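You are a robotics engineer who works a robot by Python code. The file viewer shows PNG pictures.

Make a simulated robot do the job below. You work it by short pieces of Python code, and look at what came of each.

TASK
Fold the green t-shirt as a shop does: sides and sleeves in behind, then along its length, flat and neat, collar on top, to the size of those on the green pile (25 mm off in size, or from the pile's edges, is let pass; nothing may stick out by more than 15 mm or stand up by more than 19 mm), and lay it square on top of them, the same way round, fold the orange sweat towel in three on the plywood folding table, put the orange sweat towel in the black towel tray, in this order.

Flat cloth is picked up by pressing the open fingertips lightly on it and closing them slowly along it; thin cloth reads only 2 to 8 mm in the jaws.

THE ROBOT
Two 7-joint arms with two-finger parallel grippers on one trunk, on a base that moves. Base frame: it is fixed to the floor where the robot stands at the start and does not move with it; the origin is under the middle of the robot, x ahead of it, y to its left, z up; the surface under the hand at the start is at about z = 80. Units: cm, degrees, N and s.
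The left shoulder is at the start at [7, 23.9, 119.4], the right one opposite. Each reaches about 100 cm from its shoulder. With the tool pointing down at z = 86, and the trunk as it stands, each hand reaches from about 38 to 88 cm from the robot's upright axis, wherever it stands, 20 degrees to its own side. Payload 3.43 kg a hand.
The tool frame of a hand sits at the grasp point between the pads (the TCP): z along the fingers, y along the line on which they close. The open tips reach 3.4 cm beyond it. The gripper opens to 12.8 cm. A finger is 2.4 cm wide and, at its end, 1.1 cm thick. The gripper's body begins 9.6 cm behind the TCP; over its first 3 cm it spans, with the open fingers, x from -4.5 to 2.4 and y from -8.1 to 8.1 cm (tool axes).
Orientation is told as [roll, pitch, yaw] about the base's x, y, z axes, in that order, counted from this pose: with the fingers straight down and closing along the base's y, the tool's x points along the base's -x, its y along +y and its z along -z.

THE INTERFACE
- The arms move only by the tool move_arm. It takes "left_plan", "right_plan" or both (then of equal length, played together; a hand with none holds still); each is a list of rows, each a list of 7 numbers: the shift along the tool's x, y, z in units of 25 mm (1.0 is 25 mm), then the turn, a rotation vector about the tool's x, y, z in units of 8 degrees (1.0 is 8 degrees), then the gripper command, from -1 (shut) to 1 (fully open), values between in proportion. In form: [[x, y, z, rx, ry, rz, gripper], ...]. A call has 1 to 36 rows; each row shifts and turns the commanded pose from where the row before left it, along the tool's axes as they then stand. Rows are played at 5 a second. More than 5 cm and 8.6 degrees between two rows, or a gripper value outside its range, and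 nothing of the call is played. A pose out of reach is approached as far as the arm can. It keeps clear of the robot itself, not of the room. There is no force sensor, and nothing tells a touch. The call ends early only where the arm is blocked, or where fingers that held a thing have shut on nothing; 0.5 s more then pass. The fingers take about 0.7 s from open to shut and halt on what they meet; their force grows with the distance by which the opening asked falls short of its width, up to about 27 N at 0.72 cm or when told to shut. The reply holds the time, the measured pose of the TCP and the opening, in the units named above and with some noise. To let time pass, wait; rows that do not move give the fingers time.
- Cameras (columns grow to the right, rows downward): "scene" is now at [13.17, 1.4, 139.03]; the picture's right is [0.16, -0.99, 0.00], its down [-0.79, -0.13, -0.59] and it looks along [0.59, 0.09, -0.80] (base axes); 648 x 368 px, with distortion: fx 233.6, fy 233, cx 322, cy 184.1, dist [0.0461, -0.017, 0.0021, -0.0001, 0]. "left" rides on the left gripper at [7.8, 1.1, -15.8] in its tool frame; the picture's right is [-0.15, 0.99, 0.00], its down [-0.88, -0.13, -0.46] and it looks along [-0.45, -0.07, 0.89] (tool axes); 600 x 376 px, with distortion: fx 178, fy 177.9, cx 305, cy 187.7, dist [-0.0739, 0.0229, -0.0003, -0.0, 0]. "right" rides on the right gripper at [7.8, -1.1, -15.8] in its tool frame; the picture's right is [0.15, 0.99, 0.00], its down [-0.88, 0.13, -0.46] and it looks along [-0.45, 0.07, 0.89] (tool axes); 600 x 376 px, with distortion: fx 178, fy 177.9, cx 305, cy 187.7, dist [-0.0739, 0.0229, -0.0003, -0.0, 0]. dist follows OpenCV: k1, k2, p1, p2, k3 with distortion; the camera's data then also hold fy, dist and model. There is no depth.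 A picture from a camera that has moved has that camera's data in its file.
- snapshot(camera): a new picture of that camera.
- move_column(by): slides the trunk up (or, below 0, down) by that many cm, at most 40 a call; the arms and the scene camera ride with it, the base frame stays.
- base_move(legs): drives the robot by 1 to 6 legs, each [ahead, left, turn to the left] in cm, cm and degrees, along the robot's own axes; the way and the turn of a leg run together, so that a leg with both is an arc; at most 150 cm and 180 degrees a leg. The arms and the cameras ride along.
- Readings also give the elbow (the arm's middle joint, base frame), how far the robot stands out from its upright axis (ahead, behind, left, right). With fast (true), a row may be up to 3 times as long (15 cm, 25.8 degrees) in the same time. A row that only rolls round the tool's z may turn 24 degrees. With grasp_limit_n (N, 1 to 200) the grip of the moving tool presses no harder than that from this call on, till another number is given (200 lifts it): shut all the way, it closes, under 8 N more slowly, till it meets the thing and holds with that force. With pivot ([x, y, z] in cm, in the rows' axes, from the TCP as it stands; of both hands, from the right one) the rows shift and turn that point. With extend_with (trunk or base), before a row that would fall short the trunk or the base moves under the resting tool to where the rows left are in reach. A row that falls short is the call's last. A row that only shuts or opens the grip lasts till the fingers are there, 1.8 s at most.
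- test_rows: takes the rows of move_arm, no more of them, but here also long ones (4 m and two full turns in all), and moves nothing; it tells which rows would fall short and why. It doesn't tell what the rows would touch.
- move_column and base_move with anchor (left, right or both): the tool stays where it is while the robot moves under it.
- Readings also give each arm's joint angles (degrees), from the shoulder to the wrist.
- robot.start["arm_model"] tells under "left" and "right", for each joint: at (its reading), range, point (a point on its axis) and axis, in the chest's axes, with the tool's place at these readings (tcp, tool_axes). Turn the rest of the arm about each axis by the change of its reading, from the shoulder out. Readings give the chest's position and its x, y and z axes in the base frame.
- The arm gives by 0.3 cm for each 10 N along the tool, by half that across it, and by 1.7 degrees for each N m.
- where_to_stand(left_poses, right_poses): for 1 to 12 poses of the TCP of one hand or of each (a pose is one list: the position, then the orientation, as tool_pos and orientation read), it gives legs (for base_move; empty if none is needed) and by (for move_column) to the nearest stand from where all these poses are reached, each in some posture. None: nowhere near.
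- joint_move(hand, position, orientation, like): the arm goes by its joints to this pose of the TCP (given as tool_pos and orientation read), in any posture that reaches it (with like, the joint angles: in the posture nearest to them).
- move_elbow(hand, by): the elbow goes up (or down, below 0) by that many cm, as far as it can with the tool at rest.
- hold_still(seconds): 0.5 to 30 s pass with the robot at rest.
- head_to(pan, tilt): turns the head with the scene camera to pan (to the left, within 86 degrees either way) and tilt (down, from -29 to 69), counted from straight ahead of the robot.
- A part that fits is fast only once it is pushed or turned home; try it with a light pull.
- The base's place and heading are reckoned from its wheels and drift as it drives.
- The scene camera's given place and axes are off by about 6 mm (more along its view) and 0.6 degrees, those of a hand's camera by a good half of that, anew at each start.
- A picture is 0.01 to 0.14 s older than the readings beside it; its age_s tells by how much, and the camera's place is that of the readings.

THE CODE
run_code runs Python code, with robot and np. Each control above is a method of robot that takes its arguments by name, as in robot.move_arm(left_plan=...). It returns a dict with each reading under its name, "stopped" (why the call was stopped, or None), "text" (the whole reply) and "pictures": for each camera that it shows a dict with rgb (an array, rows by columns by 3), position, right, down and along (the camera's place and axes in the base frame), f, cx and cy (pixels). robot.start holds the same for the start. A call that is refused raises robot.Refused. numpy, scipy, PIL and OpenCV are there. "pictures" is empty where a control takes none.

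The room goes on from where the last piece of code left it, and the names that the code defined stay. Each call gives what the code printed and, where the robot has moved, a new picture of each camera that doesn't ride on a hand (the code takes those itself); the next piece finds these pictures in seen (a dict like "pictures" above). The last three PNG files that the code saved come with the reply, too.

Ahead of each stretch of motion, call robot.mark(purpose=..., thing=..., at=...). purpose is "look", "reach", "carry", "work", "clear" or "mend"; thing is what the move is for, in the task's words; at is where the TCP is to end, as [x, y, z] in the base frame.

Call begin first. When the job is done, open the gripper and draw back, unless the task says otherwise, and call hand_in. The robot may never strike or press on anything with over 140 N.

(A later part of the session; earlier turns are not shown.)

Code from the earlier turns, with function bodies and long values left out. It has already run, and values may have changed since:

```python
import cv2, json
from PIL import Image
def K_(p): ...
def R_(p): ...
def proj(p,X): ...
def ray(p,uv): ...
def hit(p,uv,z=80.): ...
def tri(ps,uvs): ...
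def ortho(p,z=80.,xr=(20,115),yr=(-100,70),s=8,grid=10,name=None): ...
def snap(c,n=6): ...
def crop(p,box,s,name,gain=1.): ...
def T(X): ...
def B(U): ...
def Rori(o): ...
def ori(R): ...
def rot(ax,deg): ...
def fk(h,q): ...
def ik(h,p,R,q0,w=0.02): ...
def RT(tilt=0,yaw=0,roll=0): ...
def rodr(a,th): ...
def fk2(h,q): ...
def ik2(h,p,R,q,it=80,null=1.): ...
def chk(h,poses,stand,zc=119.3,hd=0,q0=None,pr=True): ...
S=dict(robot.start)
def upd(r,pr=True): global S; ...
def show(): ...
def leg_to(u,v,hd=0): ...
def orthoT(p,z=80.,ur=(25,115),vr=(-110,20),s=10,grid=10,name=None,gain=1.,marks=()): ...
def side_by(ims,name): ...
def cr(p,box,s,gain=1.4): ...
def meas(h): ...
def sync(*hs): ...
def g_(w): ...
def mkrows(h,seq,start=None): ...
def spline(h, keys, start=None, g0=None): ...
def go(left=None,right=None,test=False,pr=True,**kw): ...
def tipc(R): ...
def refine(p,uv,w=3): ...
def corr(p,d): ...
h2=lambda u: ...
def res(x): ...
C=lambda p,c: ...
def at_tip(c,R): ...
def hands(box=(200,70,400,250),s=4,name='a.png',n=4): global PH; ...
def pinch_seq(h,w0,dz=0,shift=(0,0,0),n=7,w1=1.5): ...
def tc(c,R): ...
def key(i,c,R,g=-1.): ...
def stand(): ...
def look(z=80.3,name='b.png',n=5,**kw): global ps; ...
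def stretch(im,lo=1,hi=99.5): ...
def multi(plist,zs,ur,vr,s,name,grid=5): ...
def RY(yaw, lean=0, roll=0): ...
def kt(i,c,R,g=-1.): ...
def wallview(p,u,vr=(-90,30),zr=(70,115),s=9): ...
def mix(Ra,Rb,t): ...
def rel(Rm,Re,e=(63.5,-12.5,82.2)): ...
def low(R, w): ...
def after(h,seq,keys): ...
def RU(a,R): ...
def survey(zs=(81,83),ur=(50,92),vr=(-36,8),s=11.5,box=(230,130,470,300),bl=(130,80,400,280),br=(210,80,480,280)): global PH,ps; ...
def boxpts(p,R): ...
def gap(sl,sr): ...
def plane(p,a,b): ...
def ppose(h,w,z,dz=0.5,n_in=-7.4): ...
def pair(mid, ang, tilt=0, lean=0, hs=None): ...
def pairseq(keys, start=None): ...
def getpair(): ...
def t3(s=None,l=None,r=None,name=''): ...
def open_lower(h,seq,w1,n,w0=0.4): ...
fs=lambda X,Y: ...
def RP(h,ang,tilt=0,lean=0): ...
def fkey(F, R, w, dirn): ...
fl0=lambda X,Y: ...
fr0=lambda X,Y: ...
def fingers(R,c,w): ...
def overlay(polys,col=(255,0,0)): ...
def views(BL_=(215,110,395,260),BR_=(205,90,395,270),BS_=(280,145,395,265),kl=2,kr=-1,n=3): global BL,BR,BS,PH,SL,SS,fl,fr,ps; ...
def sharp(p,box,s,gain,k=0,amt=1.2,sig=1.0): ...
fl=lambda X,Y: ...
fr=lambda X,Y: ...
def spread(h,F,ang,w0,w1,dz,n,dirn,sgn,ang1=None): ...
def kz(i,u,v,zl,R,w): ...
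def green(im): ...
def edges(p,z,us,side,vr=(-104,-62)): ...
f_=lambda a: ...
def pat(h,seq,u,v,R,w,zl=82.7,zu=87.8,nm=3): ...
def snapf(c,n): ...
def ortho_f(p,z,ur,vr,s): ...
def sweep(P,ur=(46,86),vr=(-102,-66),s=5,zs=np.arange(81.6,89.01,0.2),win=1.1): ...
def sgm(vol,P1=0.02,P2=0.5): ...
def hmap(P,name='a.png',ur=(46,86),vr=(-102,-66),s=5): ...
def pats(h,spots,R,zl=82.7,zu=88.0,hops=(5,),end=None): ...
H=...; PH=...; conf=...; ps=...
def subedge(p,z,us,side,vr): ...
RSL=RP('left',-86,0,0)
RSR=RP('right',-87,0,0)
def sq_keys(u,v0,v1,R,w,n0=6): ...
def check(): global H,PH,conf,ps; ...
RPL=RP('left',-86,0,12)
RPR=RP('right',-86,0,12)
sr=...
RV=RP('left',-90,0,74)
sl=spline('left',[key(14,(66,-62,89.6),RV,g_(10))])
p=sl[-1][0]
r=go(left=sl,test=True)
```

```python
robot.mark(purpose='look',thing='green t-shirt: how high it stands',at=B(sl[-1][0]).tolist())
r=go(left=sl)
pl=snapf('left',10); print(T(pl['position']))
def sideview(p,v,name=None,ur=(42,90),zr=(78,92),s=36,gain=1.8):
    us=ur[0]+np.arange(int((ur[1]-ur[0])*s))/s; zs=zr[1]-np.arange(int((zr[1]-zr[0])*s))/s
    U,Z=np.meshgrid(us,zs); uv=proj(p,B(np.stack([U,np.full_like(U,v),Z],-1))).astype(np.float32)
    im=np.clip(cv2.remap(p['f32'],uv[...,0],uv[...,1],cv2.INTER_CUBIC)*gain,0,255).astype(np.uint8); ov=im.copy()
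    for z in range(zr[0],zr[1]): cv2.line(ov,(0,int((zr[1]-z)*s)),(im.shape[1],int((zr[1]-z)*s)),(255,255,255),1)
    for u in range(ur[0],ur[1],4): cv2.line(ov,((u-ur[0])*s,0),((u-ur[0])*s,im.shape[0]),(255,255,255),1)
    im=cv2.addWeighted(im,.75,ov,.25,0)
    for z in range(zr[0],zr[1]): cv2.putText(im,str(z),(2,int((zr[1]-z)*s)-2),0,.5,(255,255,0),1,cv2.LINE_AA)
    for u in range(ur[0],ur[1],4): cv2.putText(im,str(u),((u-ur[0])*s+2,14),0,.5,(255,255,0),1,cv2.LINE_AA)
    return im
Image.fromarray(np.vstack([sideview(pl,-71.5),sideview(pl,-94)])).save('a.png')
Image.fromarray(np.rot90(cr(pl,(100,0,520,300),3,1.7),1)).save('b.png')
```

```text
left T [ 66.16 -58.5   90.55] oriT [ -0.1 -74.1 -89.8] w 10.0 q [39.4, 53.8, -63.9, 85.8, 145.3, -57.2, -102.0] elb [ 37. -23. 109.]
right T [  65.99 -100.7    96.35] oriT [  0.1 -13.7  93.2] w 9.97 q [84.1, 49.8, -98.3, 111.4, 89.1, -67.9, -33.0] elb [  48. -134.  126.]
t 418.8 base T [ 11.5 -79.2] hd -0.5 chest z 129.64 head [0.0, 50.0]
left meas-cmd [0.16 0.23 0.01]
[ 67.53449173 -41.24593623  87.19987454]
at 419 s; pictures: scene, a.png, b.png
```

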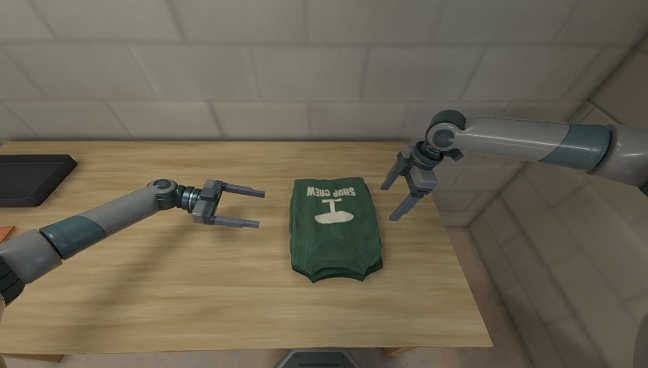

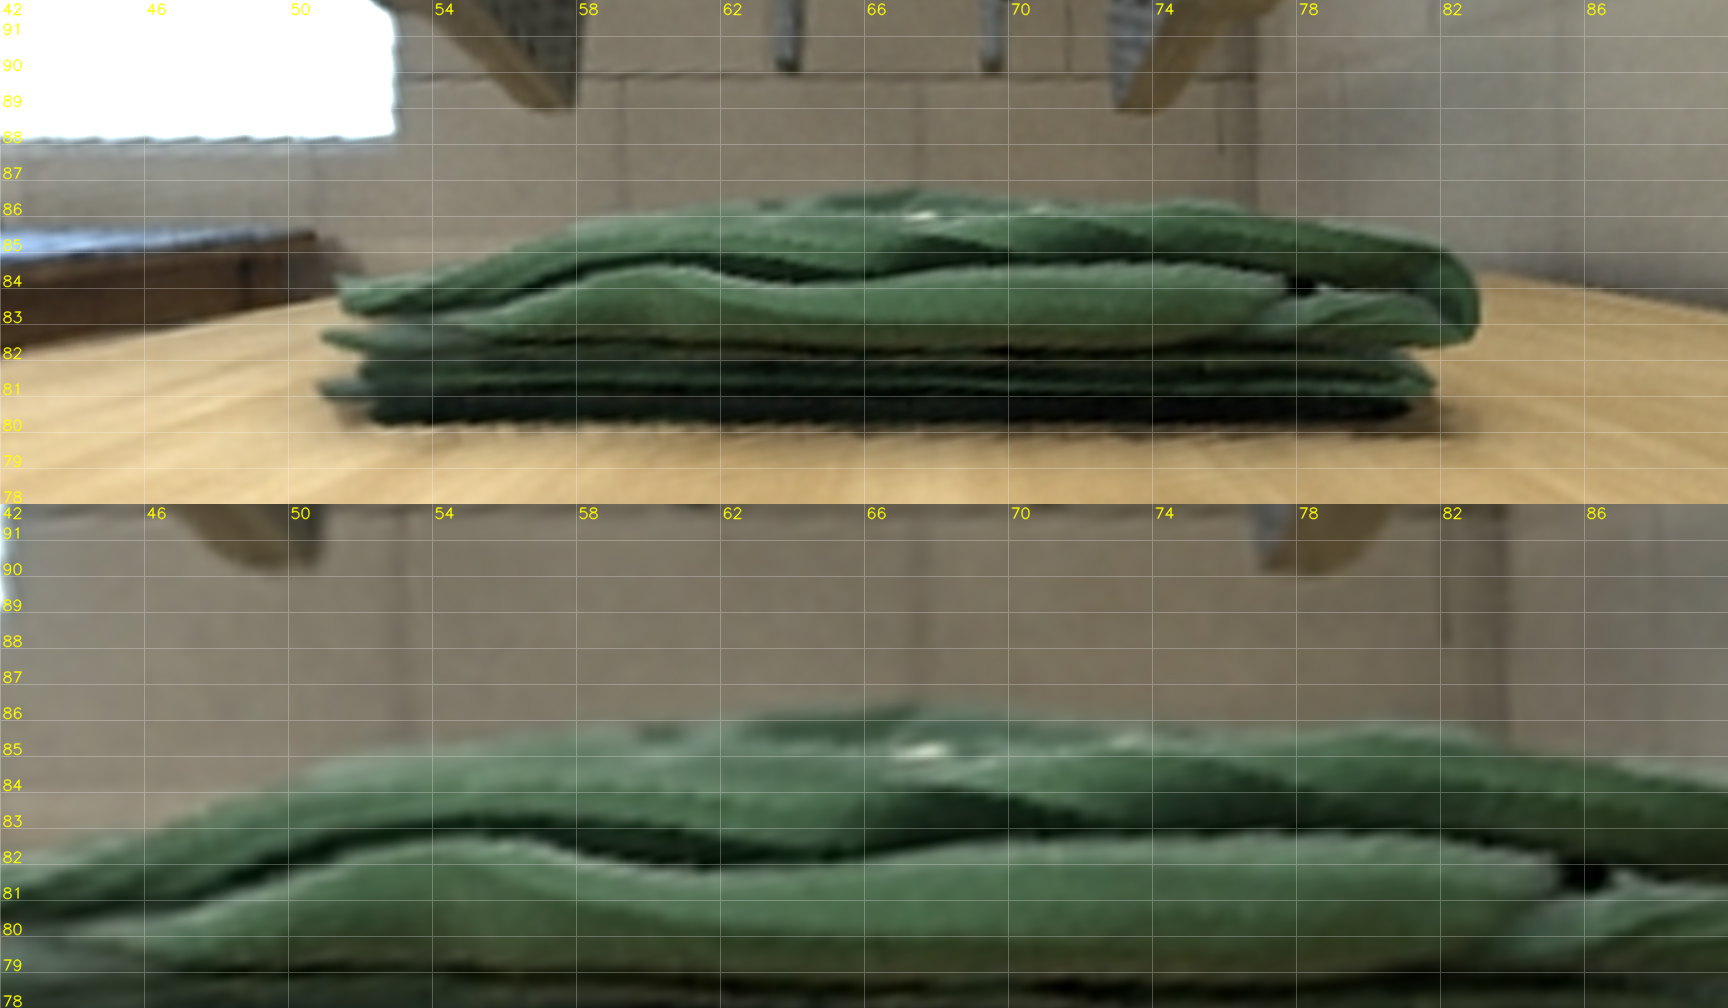

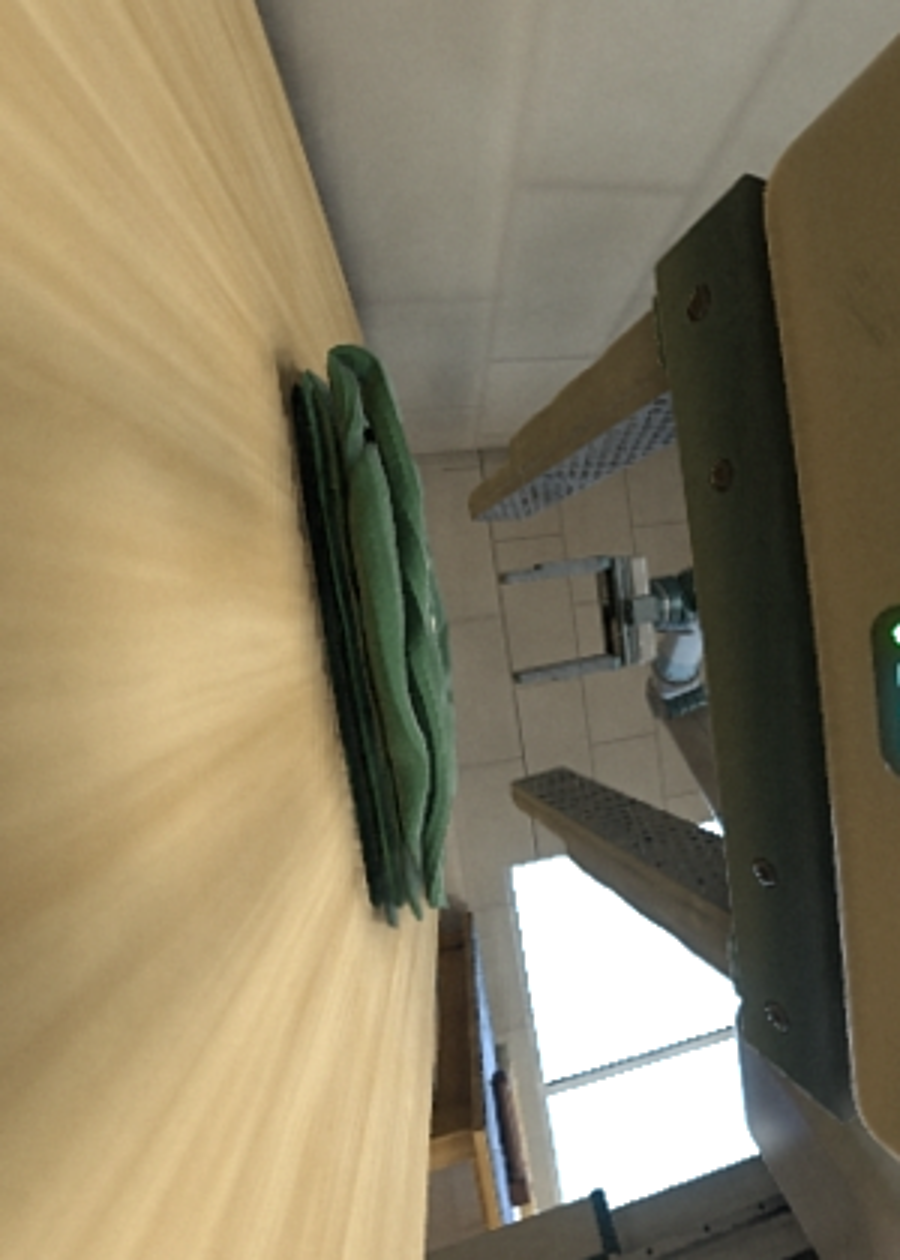

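```python
RPL=RP('left',-86,0,6); RPR=RP('right',-86,0,6)
def patk(i,u,v,w,dv,R,hold=3,zl=82.7,zu=88.3): return [kz(i,u,v,zu,R,w),kz(i+3,u,v+dv,zl,R,w),kz(i+3+hold,u,v+dv,zl,R,w),kz(i+6+hold,u,v+dv,zu-0.4,R,w)]
sl=spline('left',[key(7,(65,-66,92),RP('left',-88,0,40),g_(6))]+patk(14,63.2,-73.3,4.4,-0.6,RPL)+patk(27,73.6,-72.9,4.4,-0.6,RPL))
sr=spline('right',[key(7,(65,-97.5,92.5),RP('right',-87,0,11),g_(6))]+patk(14,63.0,-94.8,4.4,0.6,RPR)+patk(27,72.6,-94.4,4.4,0.6,RPR))
print(len(sl),min(gap(sl,sr))); r=go(left=sl,right=sr,test=True)
if 'every row is in reach' in r['text']:
    robot.mark(purpose='work',thing='green t-shirt: pat its side edges flat',at=B(sl[-4][0]).tolist())
    r=go(left=sl,right=sr,pr=False)
    sl=spline('left',[key(8,(68,-66,94),RP('left',-87,0,24),g_(10))]); sr=spline('right',[key(8,(68,-101,94),RP('right',-87,0,24),g_(10))])
    robot.mark(purpose='clear',thing='green t-shirt',at=B(sl[-1][0]).tolist())
    r=go(left=sl,right=sr); check()
```

```text
36 14.0
left_plan 36 max step 3.6 cm 6.5 deg
right_plan 36 max step 3.3 cm 1.0 deg
every row is in reach
left T [ 67.99 -64.52  97.2 ] oriT [  0.1 -24.  -87. ] w 10.0 q [77.1, 47.1, -89.4, 109.7, 89.0, -62.7, -26.6] elb [ 49. -26. 123.]
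right T [  68.08 -102.37   97.16] oriT [  0.1 -23.9  92.7] w 9.97 q [79.7, 53.9, -92.6, 105.6, 98.2, -63.5, -45.9] elb [  45. -136.  125.]
t 428.8 base T [ 11.5 -79.2] hd -0.5 chest z 129.76 head [0.0, 50.0]
left meas-cmd [0.07 0.1  0.09]
right meas-cmd [0.   0.01 0.05]
u       [52, 54, 56, 58, 60, 62, 64, 66, 68, 70, 72, 74, 76, 78, 80, 82]
scene L [-71.3, -71.2, -70.5, -70.2, -70.2, -69.6, -69.4, -69.2, -69.3, -69.1, -69.0, -69.2, -69.7, -69.8, -70.0, -69.9]
left  L [-70.7, -69.2, -69.2, -69.3, -69.3, -69.2, -68.0, -70.7, -67.3, -67.4, -67.8, -68.0, -68.3, -68.5, -68.5, -69.7]
scene R [-97.6, -97.9, -98.2, -98.5, -98.3, -98.7, -98.4, -98.7, -98.7, -98.5, -98.0, -97.8, -97.8, -97.3, -96.8, -96.0]
right R [-96.7, -99.6, -99.8, -99.8, -99.8, -99.7, -99.7, -99.7, -99.5, -99.6, -99.7, -99.8, -99.8, -100.0, -99.6, -96.5]
at 429 s; pictures: scene, a.png, b.png, c.png
```

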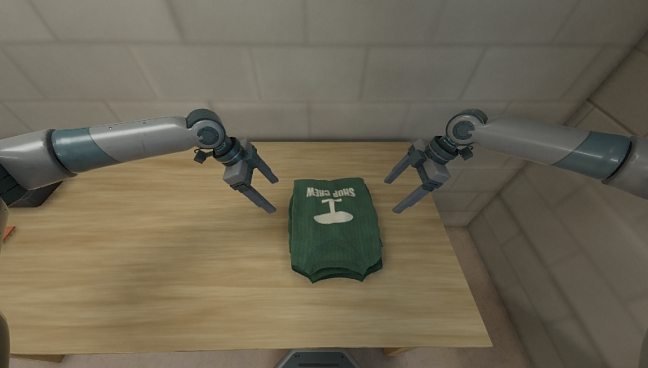

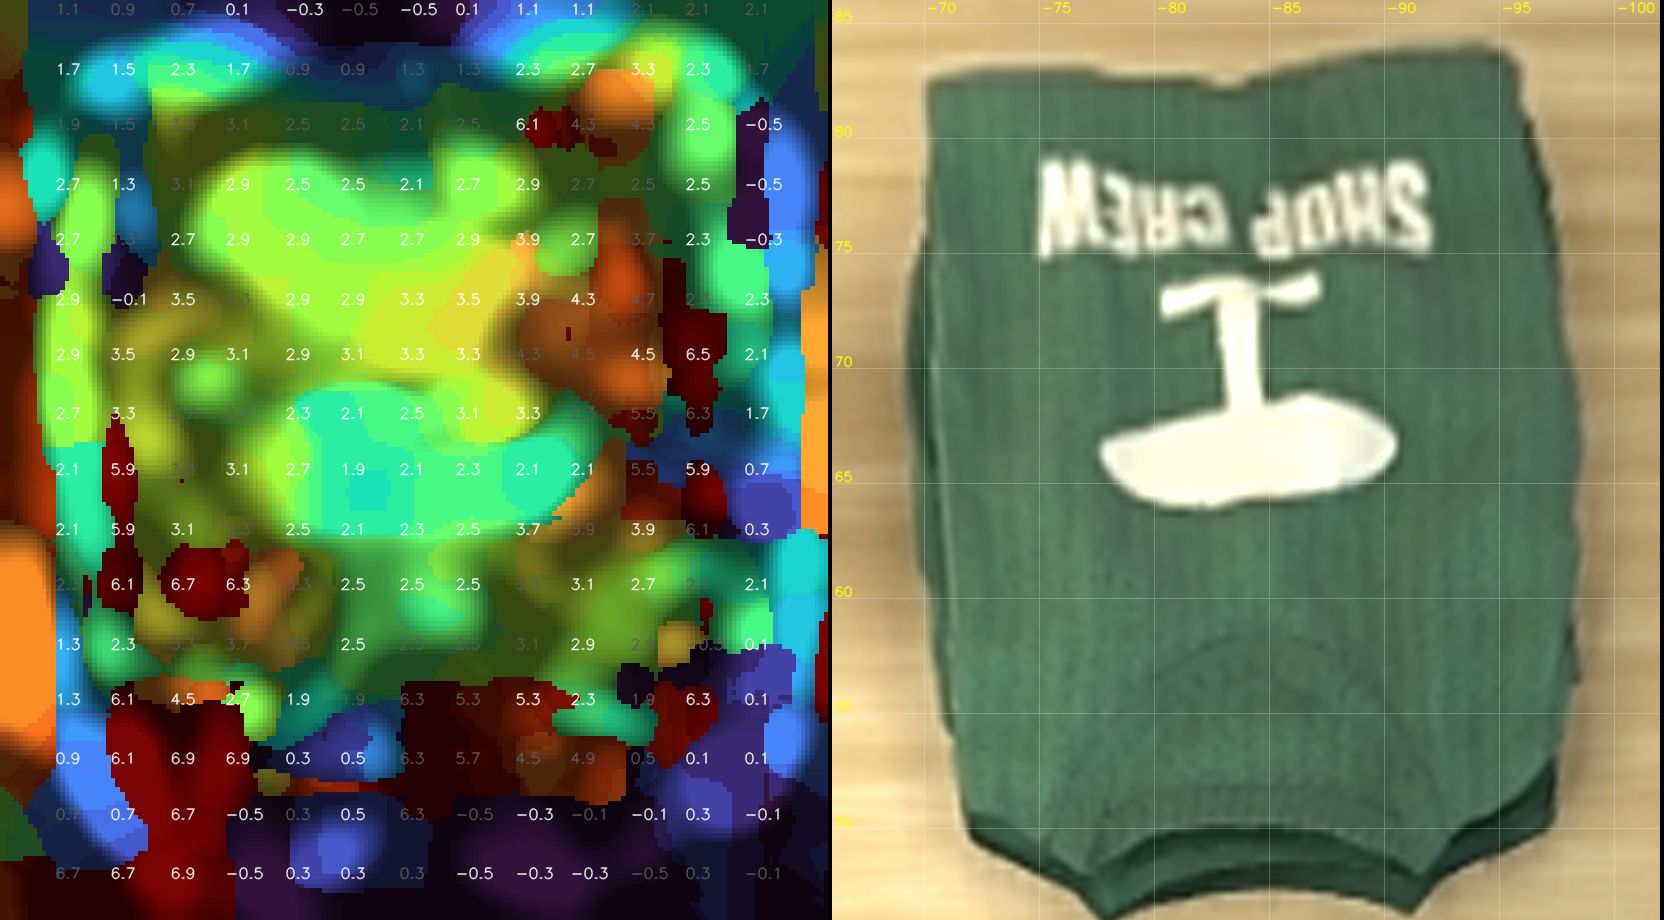

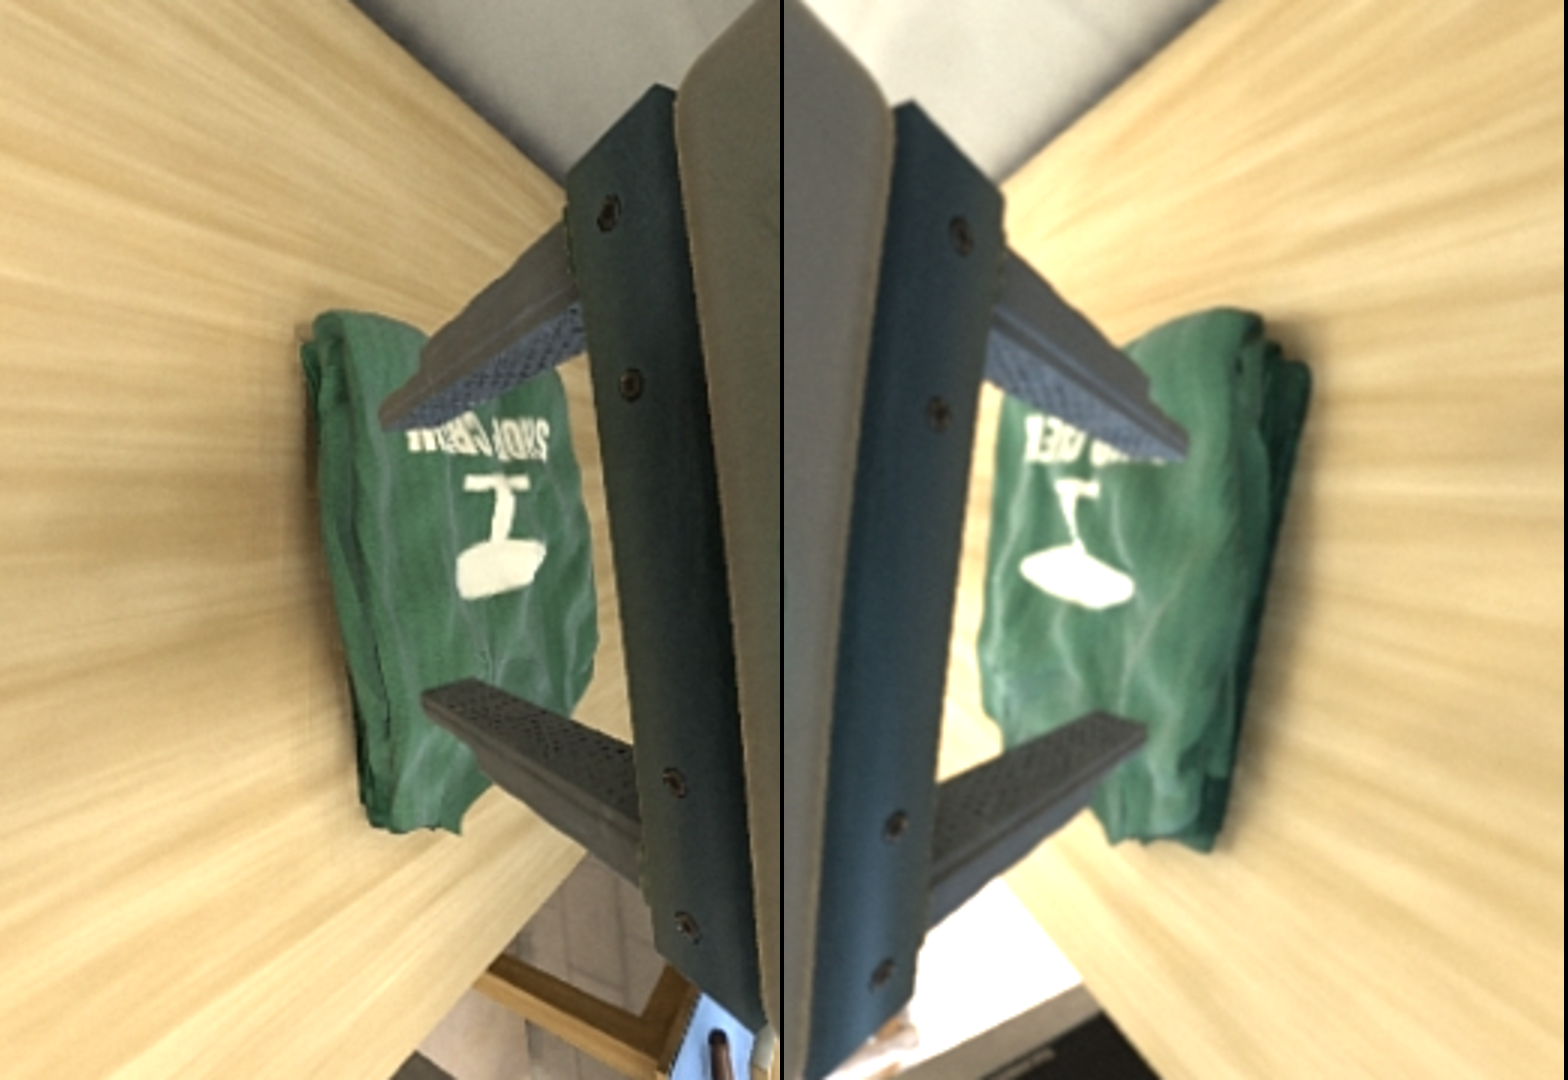

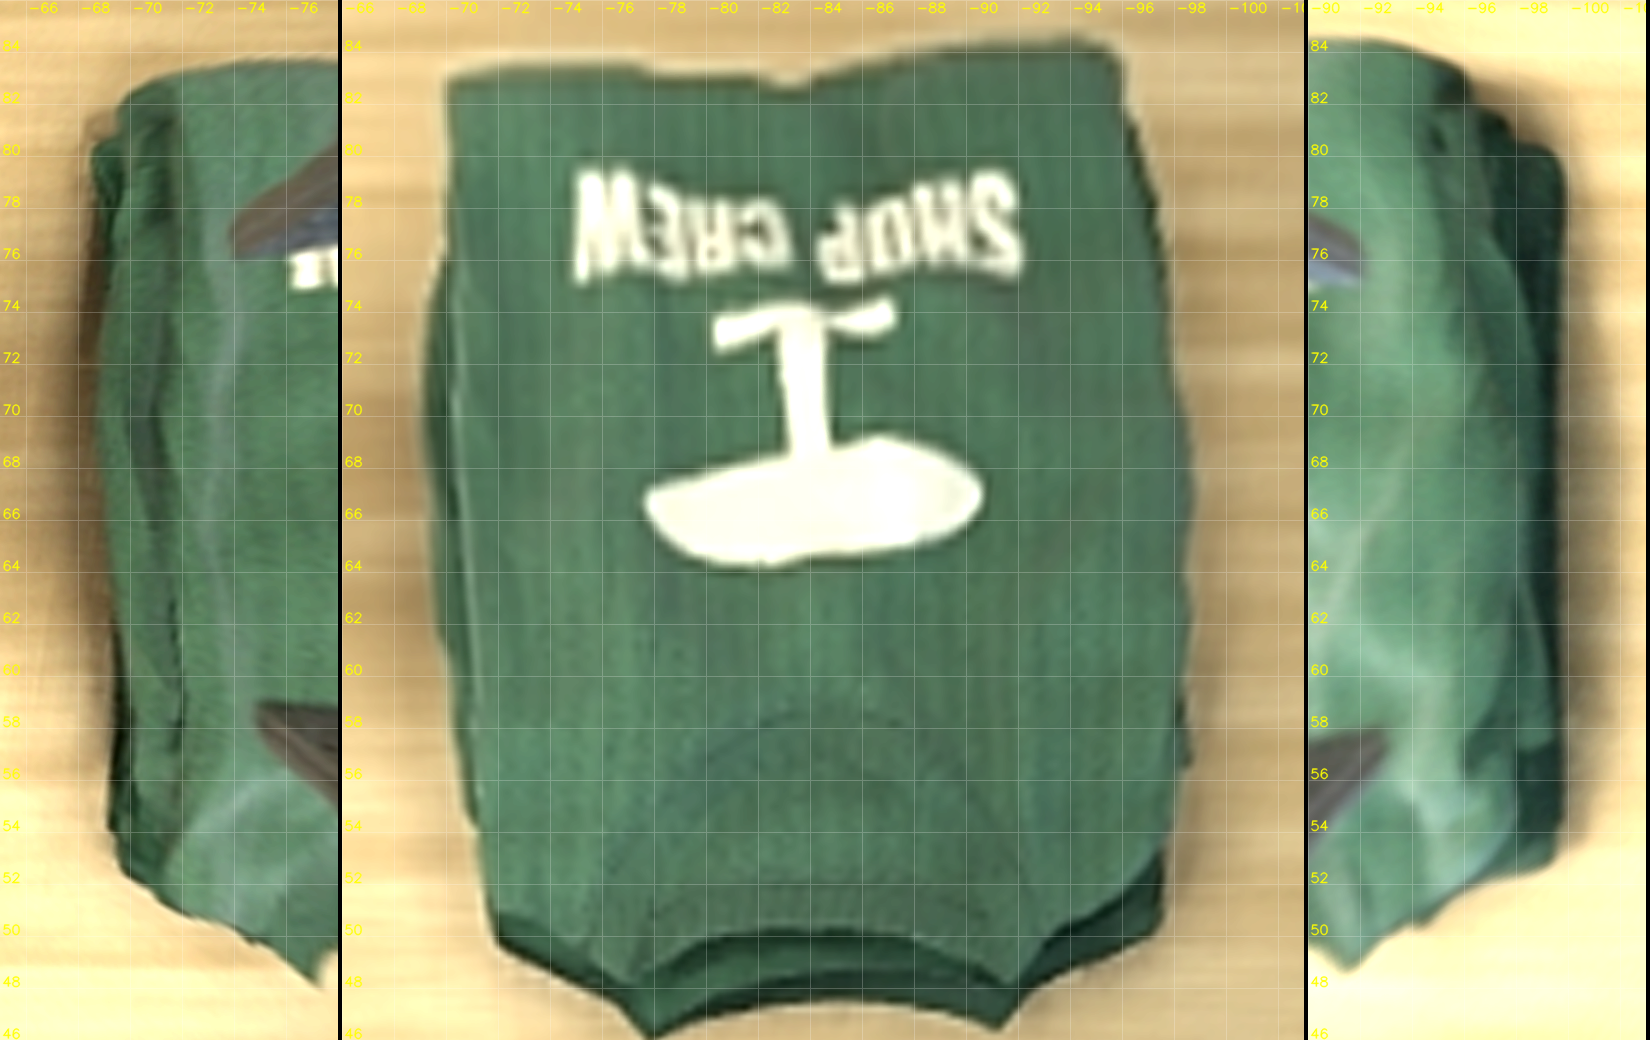

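```python
RSL=RP('left',-86,0,0)
sl=spline('left',[kz(6,69.0,-66.4,85.5,RP('left',-86,0,5),4.2),kz(9,69.0,-66.6,82.35,RSL,4.2),kz(14,69.2,-70.0,82.35,RSL,4.2),kz(15,69.2,-70.0,82.35,RSL,4.2),kz(19,69,-66.8,82.6,RSL,4.2),kz(22,68,-66,87,RSL,4.2),key(30,(58,-62,99),RP('left',-88,0,8),g_(4.5))])
sr=spline('right',[key(30,(58,-99,99),RP('right',-88,0,8),g_(4.5))])
r=go(left=sl,right=sr,test=True)
if 'every row is in reach' in r['text']:
    robot.mark(purpose='work',thing='green t-shirt: square its left side to the pile',at=B(sl[14][0]).tolist())
    r=go(left=sl,right=sr)
    ps=snapf('scene',10)
    us=[52,54,56,58,60,62,64,66,68,70,72,74,76,78,80,82]; print('u      ',us)
    print('scene L',subedge(ps,83.5,us,'l',(-73,-67))); print('scene R',subedge(ps,84.5,us,'r',(-102,-94)))
    orthoT(ps,z=84.5,ur=(44,88),vr=(-104,-64),s=22,grid=2,gain=1.7,name='a.png')
    psShirt=ps
    robot.mark(purpose='look',thing='orange sweat towel and the way there',at=B(sl[-1][0]).tolist())
    r=robot.head_to(pan=62,tilt=42); upd(r,False)
    pw=snapf('scene',6); crop(pw,(0,0,648,368),2.6,'b.png',1.4)
```

```text
left_plan 30 max step 2.6 cm 3.9 deg
right_plan 30 max step 0.5 cm 0.7 deg
every row is in reach
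left T [ 58.14 -61.37 102.42] oriT [  0.   -8.  -88.3] w 4.5 q [87.4, 48.9, -93.5, 129.2, 86.0, -78.9, -7.6] elb [ 49. -25. 128.]
right T [ 58.02 -99.47 102.44] oriT [ 0.3 -8.2 91.9] w 4.47 q [89.8, 51.2, -96.5, 128.5, 88.0, -77.0, -15.0] elb [  47. -135.  129.]
t 435.4 base T [ 11.5 -79.2] hd -0.5 chest z 129.66 head [0.0, 50.0]
left meas-cmd [0.15 0.16 0.05]
right meas-cmd [0.   0.   0.07]
u       [52, 54, 56, 58, 60, 62, 64, 66, 68, 70, 72, 74, 76, 78, 80, 82]
scene L [-71.3, -71.0, -70.5, -70.2, -70.1, -69.7, -69.7, -69.9, -69.8, -69.5, -69.3, -69.3, -69.6, -69.8, -70.0, -70.0]
scene R [-97.5, -97.8, -98.2, -98.3, -98.4, -98.5, -98.2, -98.6, -98.5, -98.2, -97.8, -97.7, -97.4, -97.2, -96.5, -95.9]
at 437 s; pictures: scene, a.png, b.png
```

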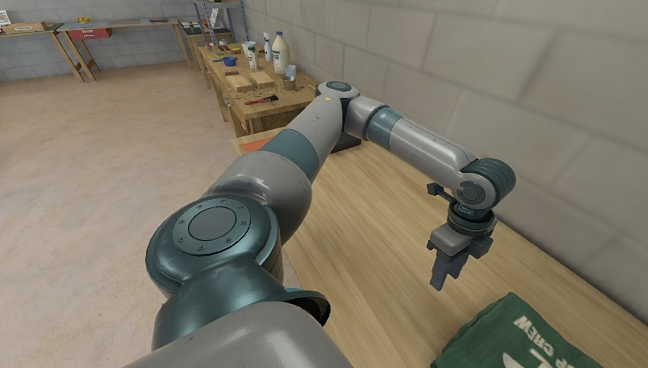

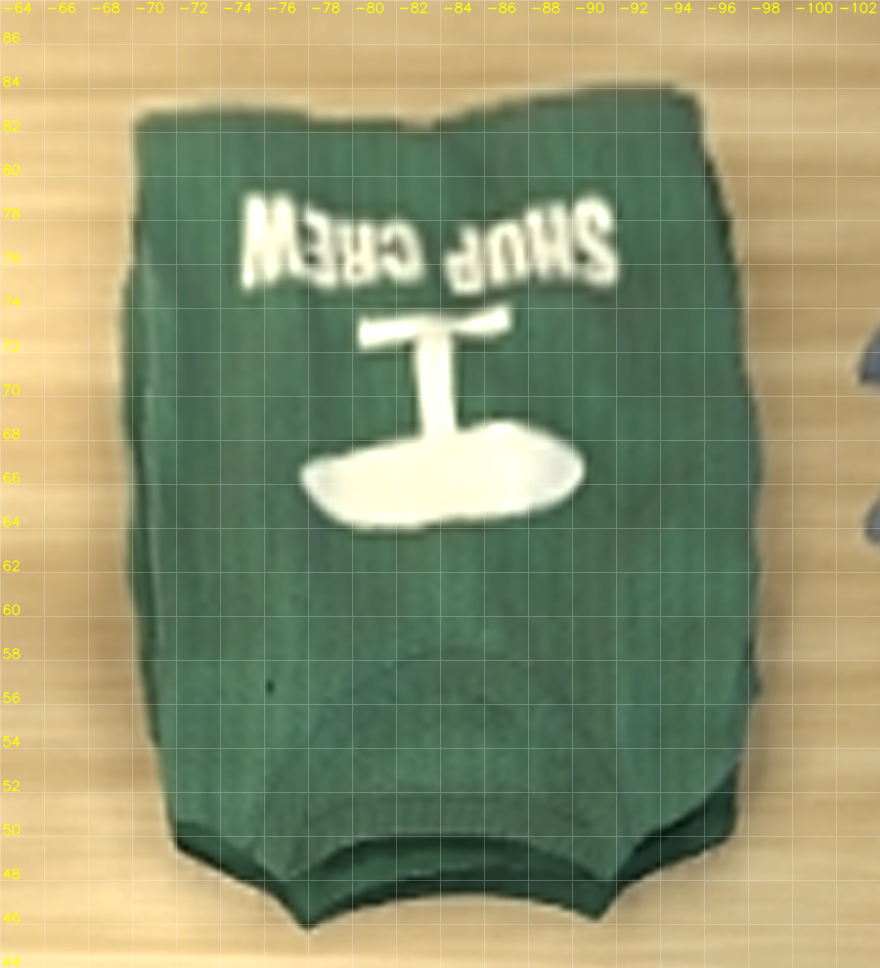

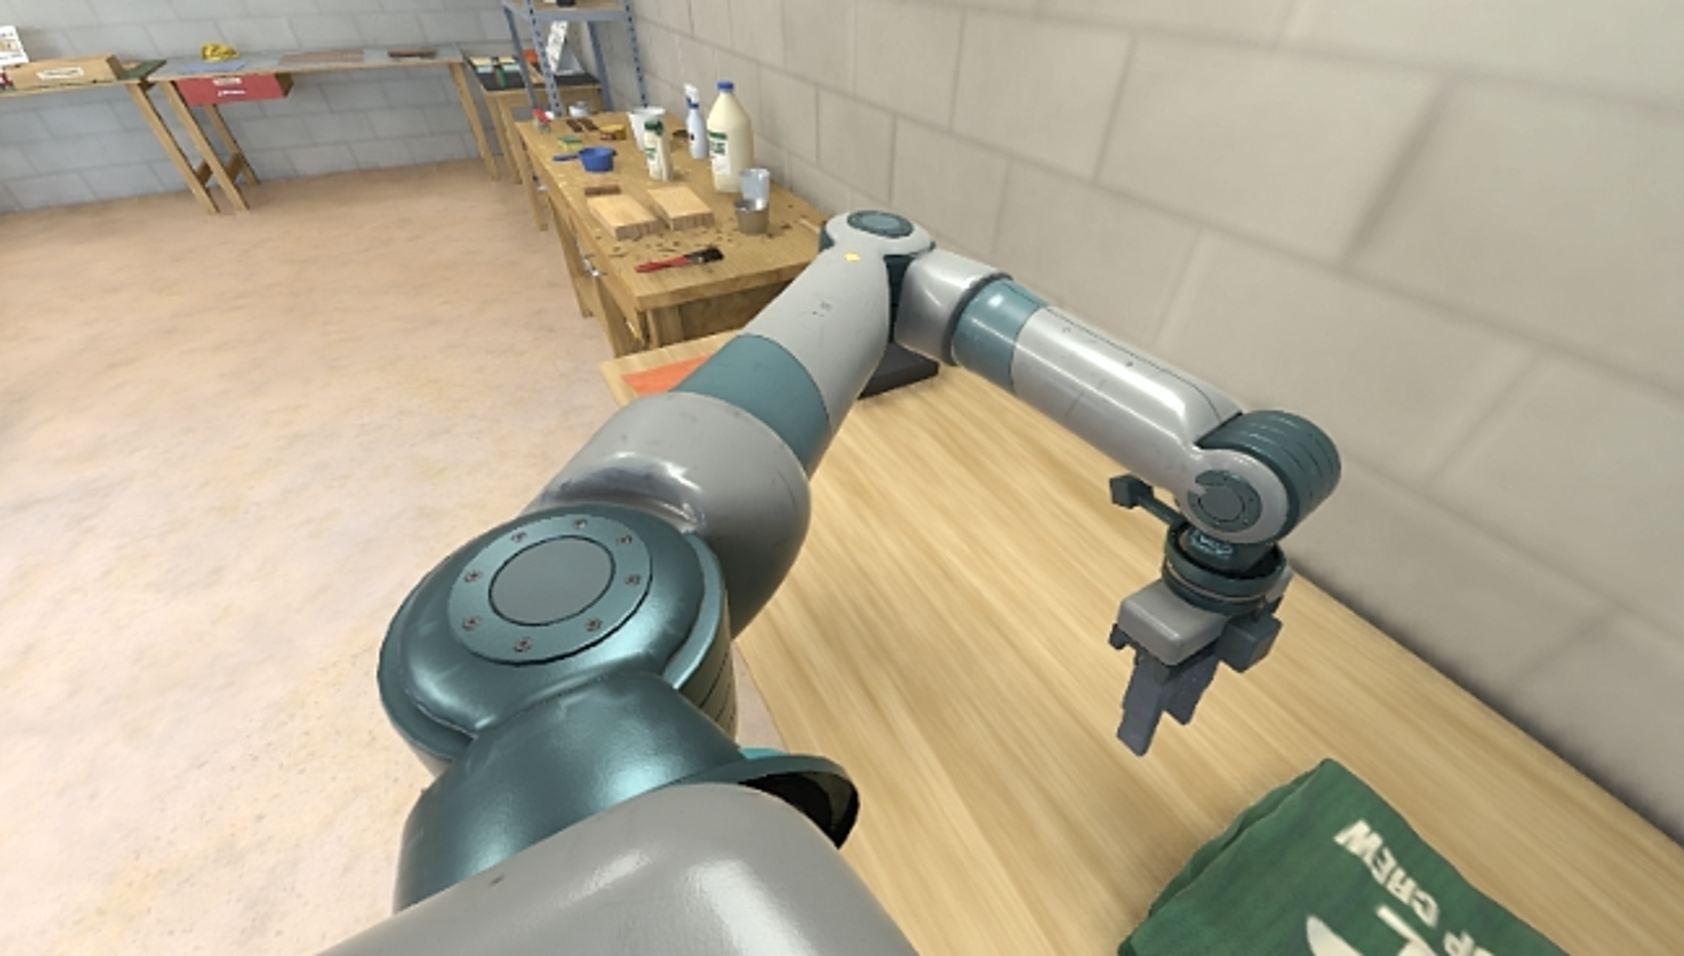

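```python
p0=robot.start['pictures']['scene']
for z in(85,90,95): print(z,T(hit(pw,np.array([[640,300],[730,190],[752,232],[640,272],[600,365]])/2.6,z)).round().tolist())
print(S.keys() if isinstance(S,dict) else type(S))
Image.fromarray(cr(p0,(0,0,648,368),2.5,1.3)).save('a.png')
```

```text
85 [[46.0, 72.0, 85.0], [95.0, 141.0, 85.0], [86.0, 102.0, 85.0], [50.0, 88.0, 85.0], [31.0, 47.0, 85.0]]
90 [[44.0, 61.0, 90.0], [89.0, 125.0, 90.0], [82.0, 89.0, 90.0], [48.0, 76.0, 90.0], [30.0, 38.0, 90.0]]
95 [[42.0, 50.0, 95.0], [84.0, 109.0, 95.0], [77.0, 75.0, 95.0], [45.0, 64.0, 95.0], [29.0, 29.0, 95.0]]
dict_keys(['stopped', 'text', 'time', 'left_tool_pos', 'left_orientation', 'left_grip_width', 'left_joint angles', 'left_elbow', 'right_tool_pos', 'right_orientation', 'right_grip_width', 'right_joint angles', 'right_elbow', 'trunk travel left (down, up)', 'robot x, y, heading', 'stands out', 'chest position', 'chest axes', 'head pan, tilt', 'pictures', 'arm_model', "left joints allow a turn about the tool's z of", "right joints allow a turn about the tool's z of"])
at 437 s; pictures: a.png
```

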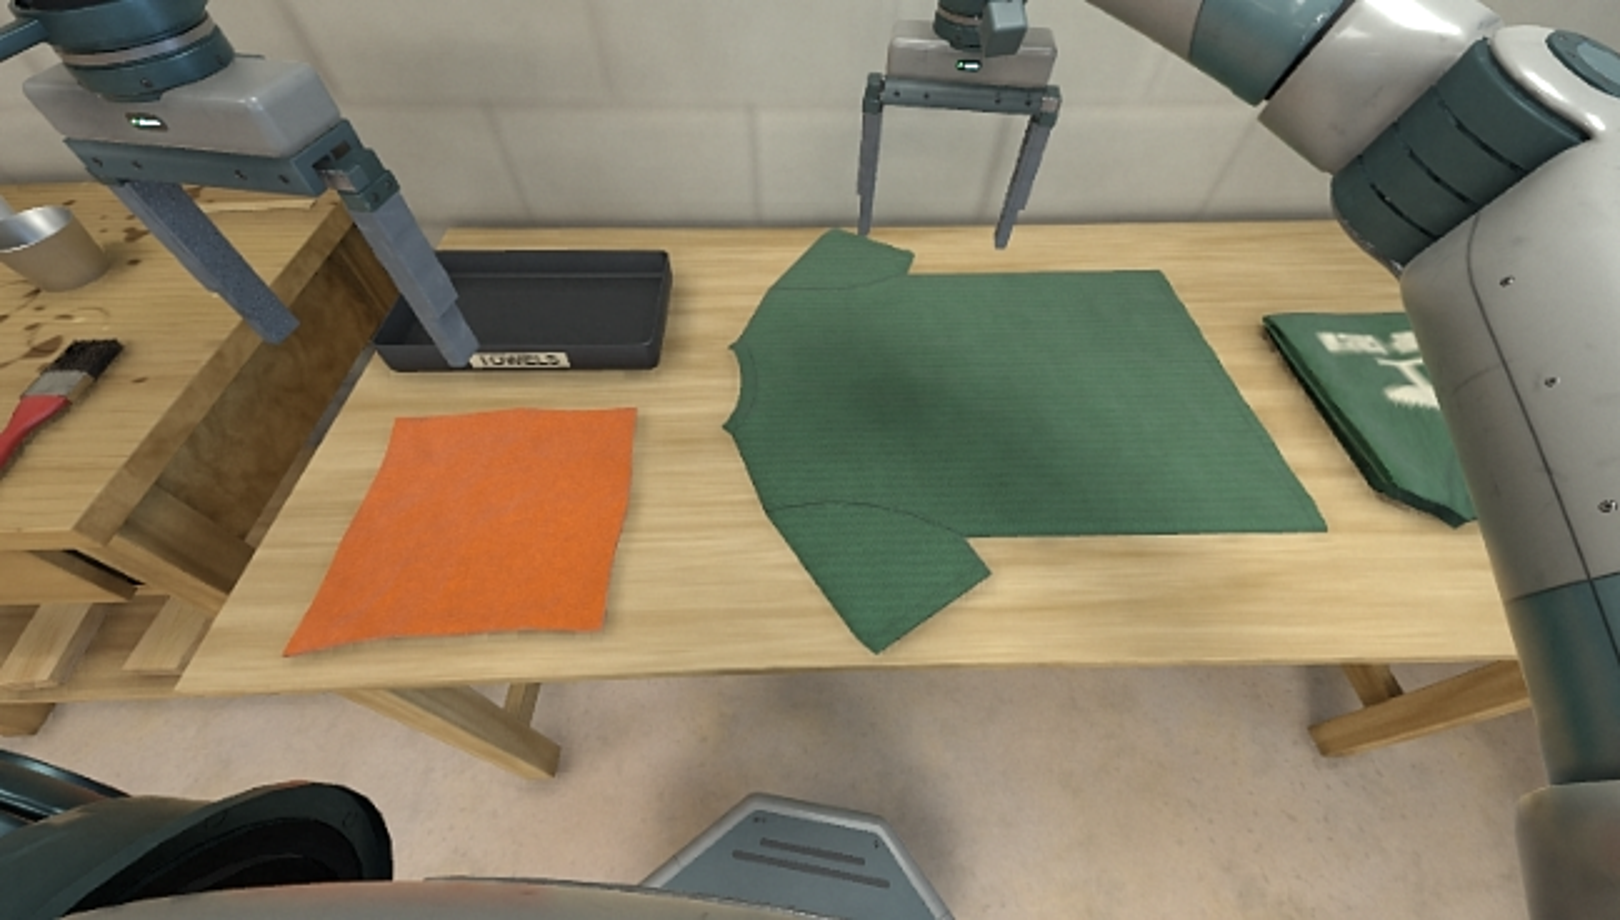

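```python
leg=leg_to(-6,32,0); print(leg,S['stands out'])
robot.mark(purpose='reach',thing='orange sweat towel',at=B([40.5,50,102]).tolist())
r=robot.base_move(legs=[leg]); upd(r,False); print(r['stopped'])
r=robot.head_to(pan=0,tilt=50); upd(r); sync('left','right')
ps=snapf('scene',10); PH={c:snapf(c,5) for c in('left','right')}
orthoT(ps,z=80.2,ur=(28,104),vr=(8,62),s=15,grid=5,gain=1.3,name='a.png')
side_by([np.rot90(cr(PH['left'],(0,0,600,300),2,1.3),1),np.rot90(cr(PH['right'],(0,0,600,300),2,1.2),-1)],'b.png')
crop(ps,(200,110,440,300),5,'c.png',1.4)
```

```text
[-18.03, 111.14, 0.5] [54.0, 30.0, 61.0, 62.0]
None
left T [ 40.54  47.69 102.44] oriT [ -0.   -8.  -88.4] w 4.5 q [87.5, 48.8, -93.5, 129.2, 86.1, -78.9, -7.6] elb [ 31.  84. 128.]
right T [ 40.28   9.63 102.5 ] oriT [ 0.  -7.9 91.8] w 4.47 q [90.0, 51.0, -96.5, 128.9, 87.6, -77.3, -14.4] elb [ 30. -26. 129.]
t 444.7 base T [-6.7 29.9] hd -0.5 chest z 129.66 head [0.1, 50.0]
at 445 s; pictures: scene, a.png, b.png, c.png
```

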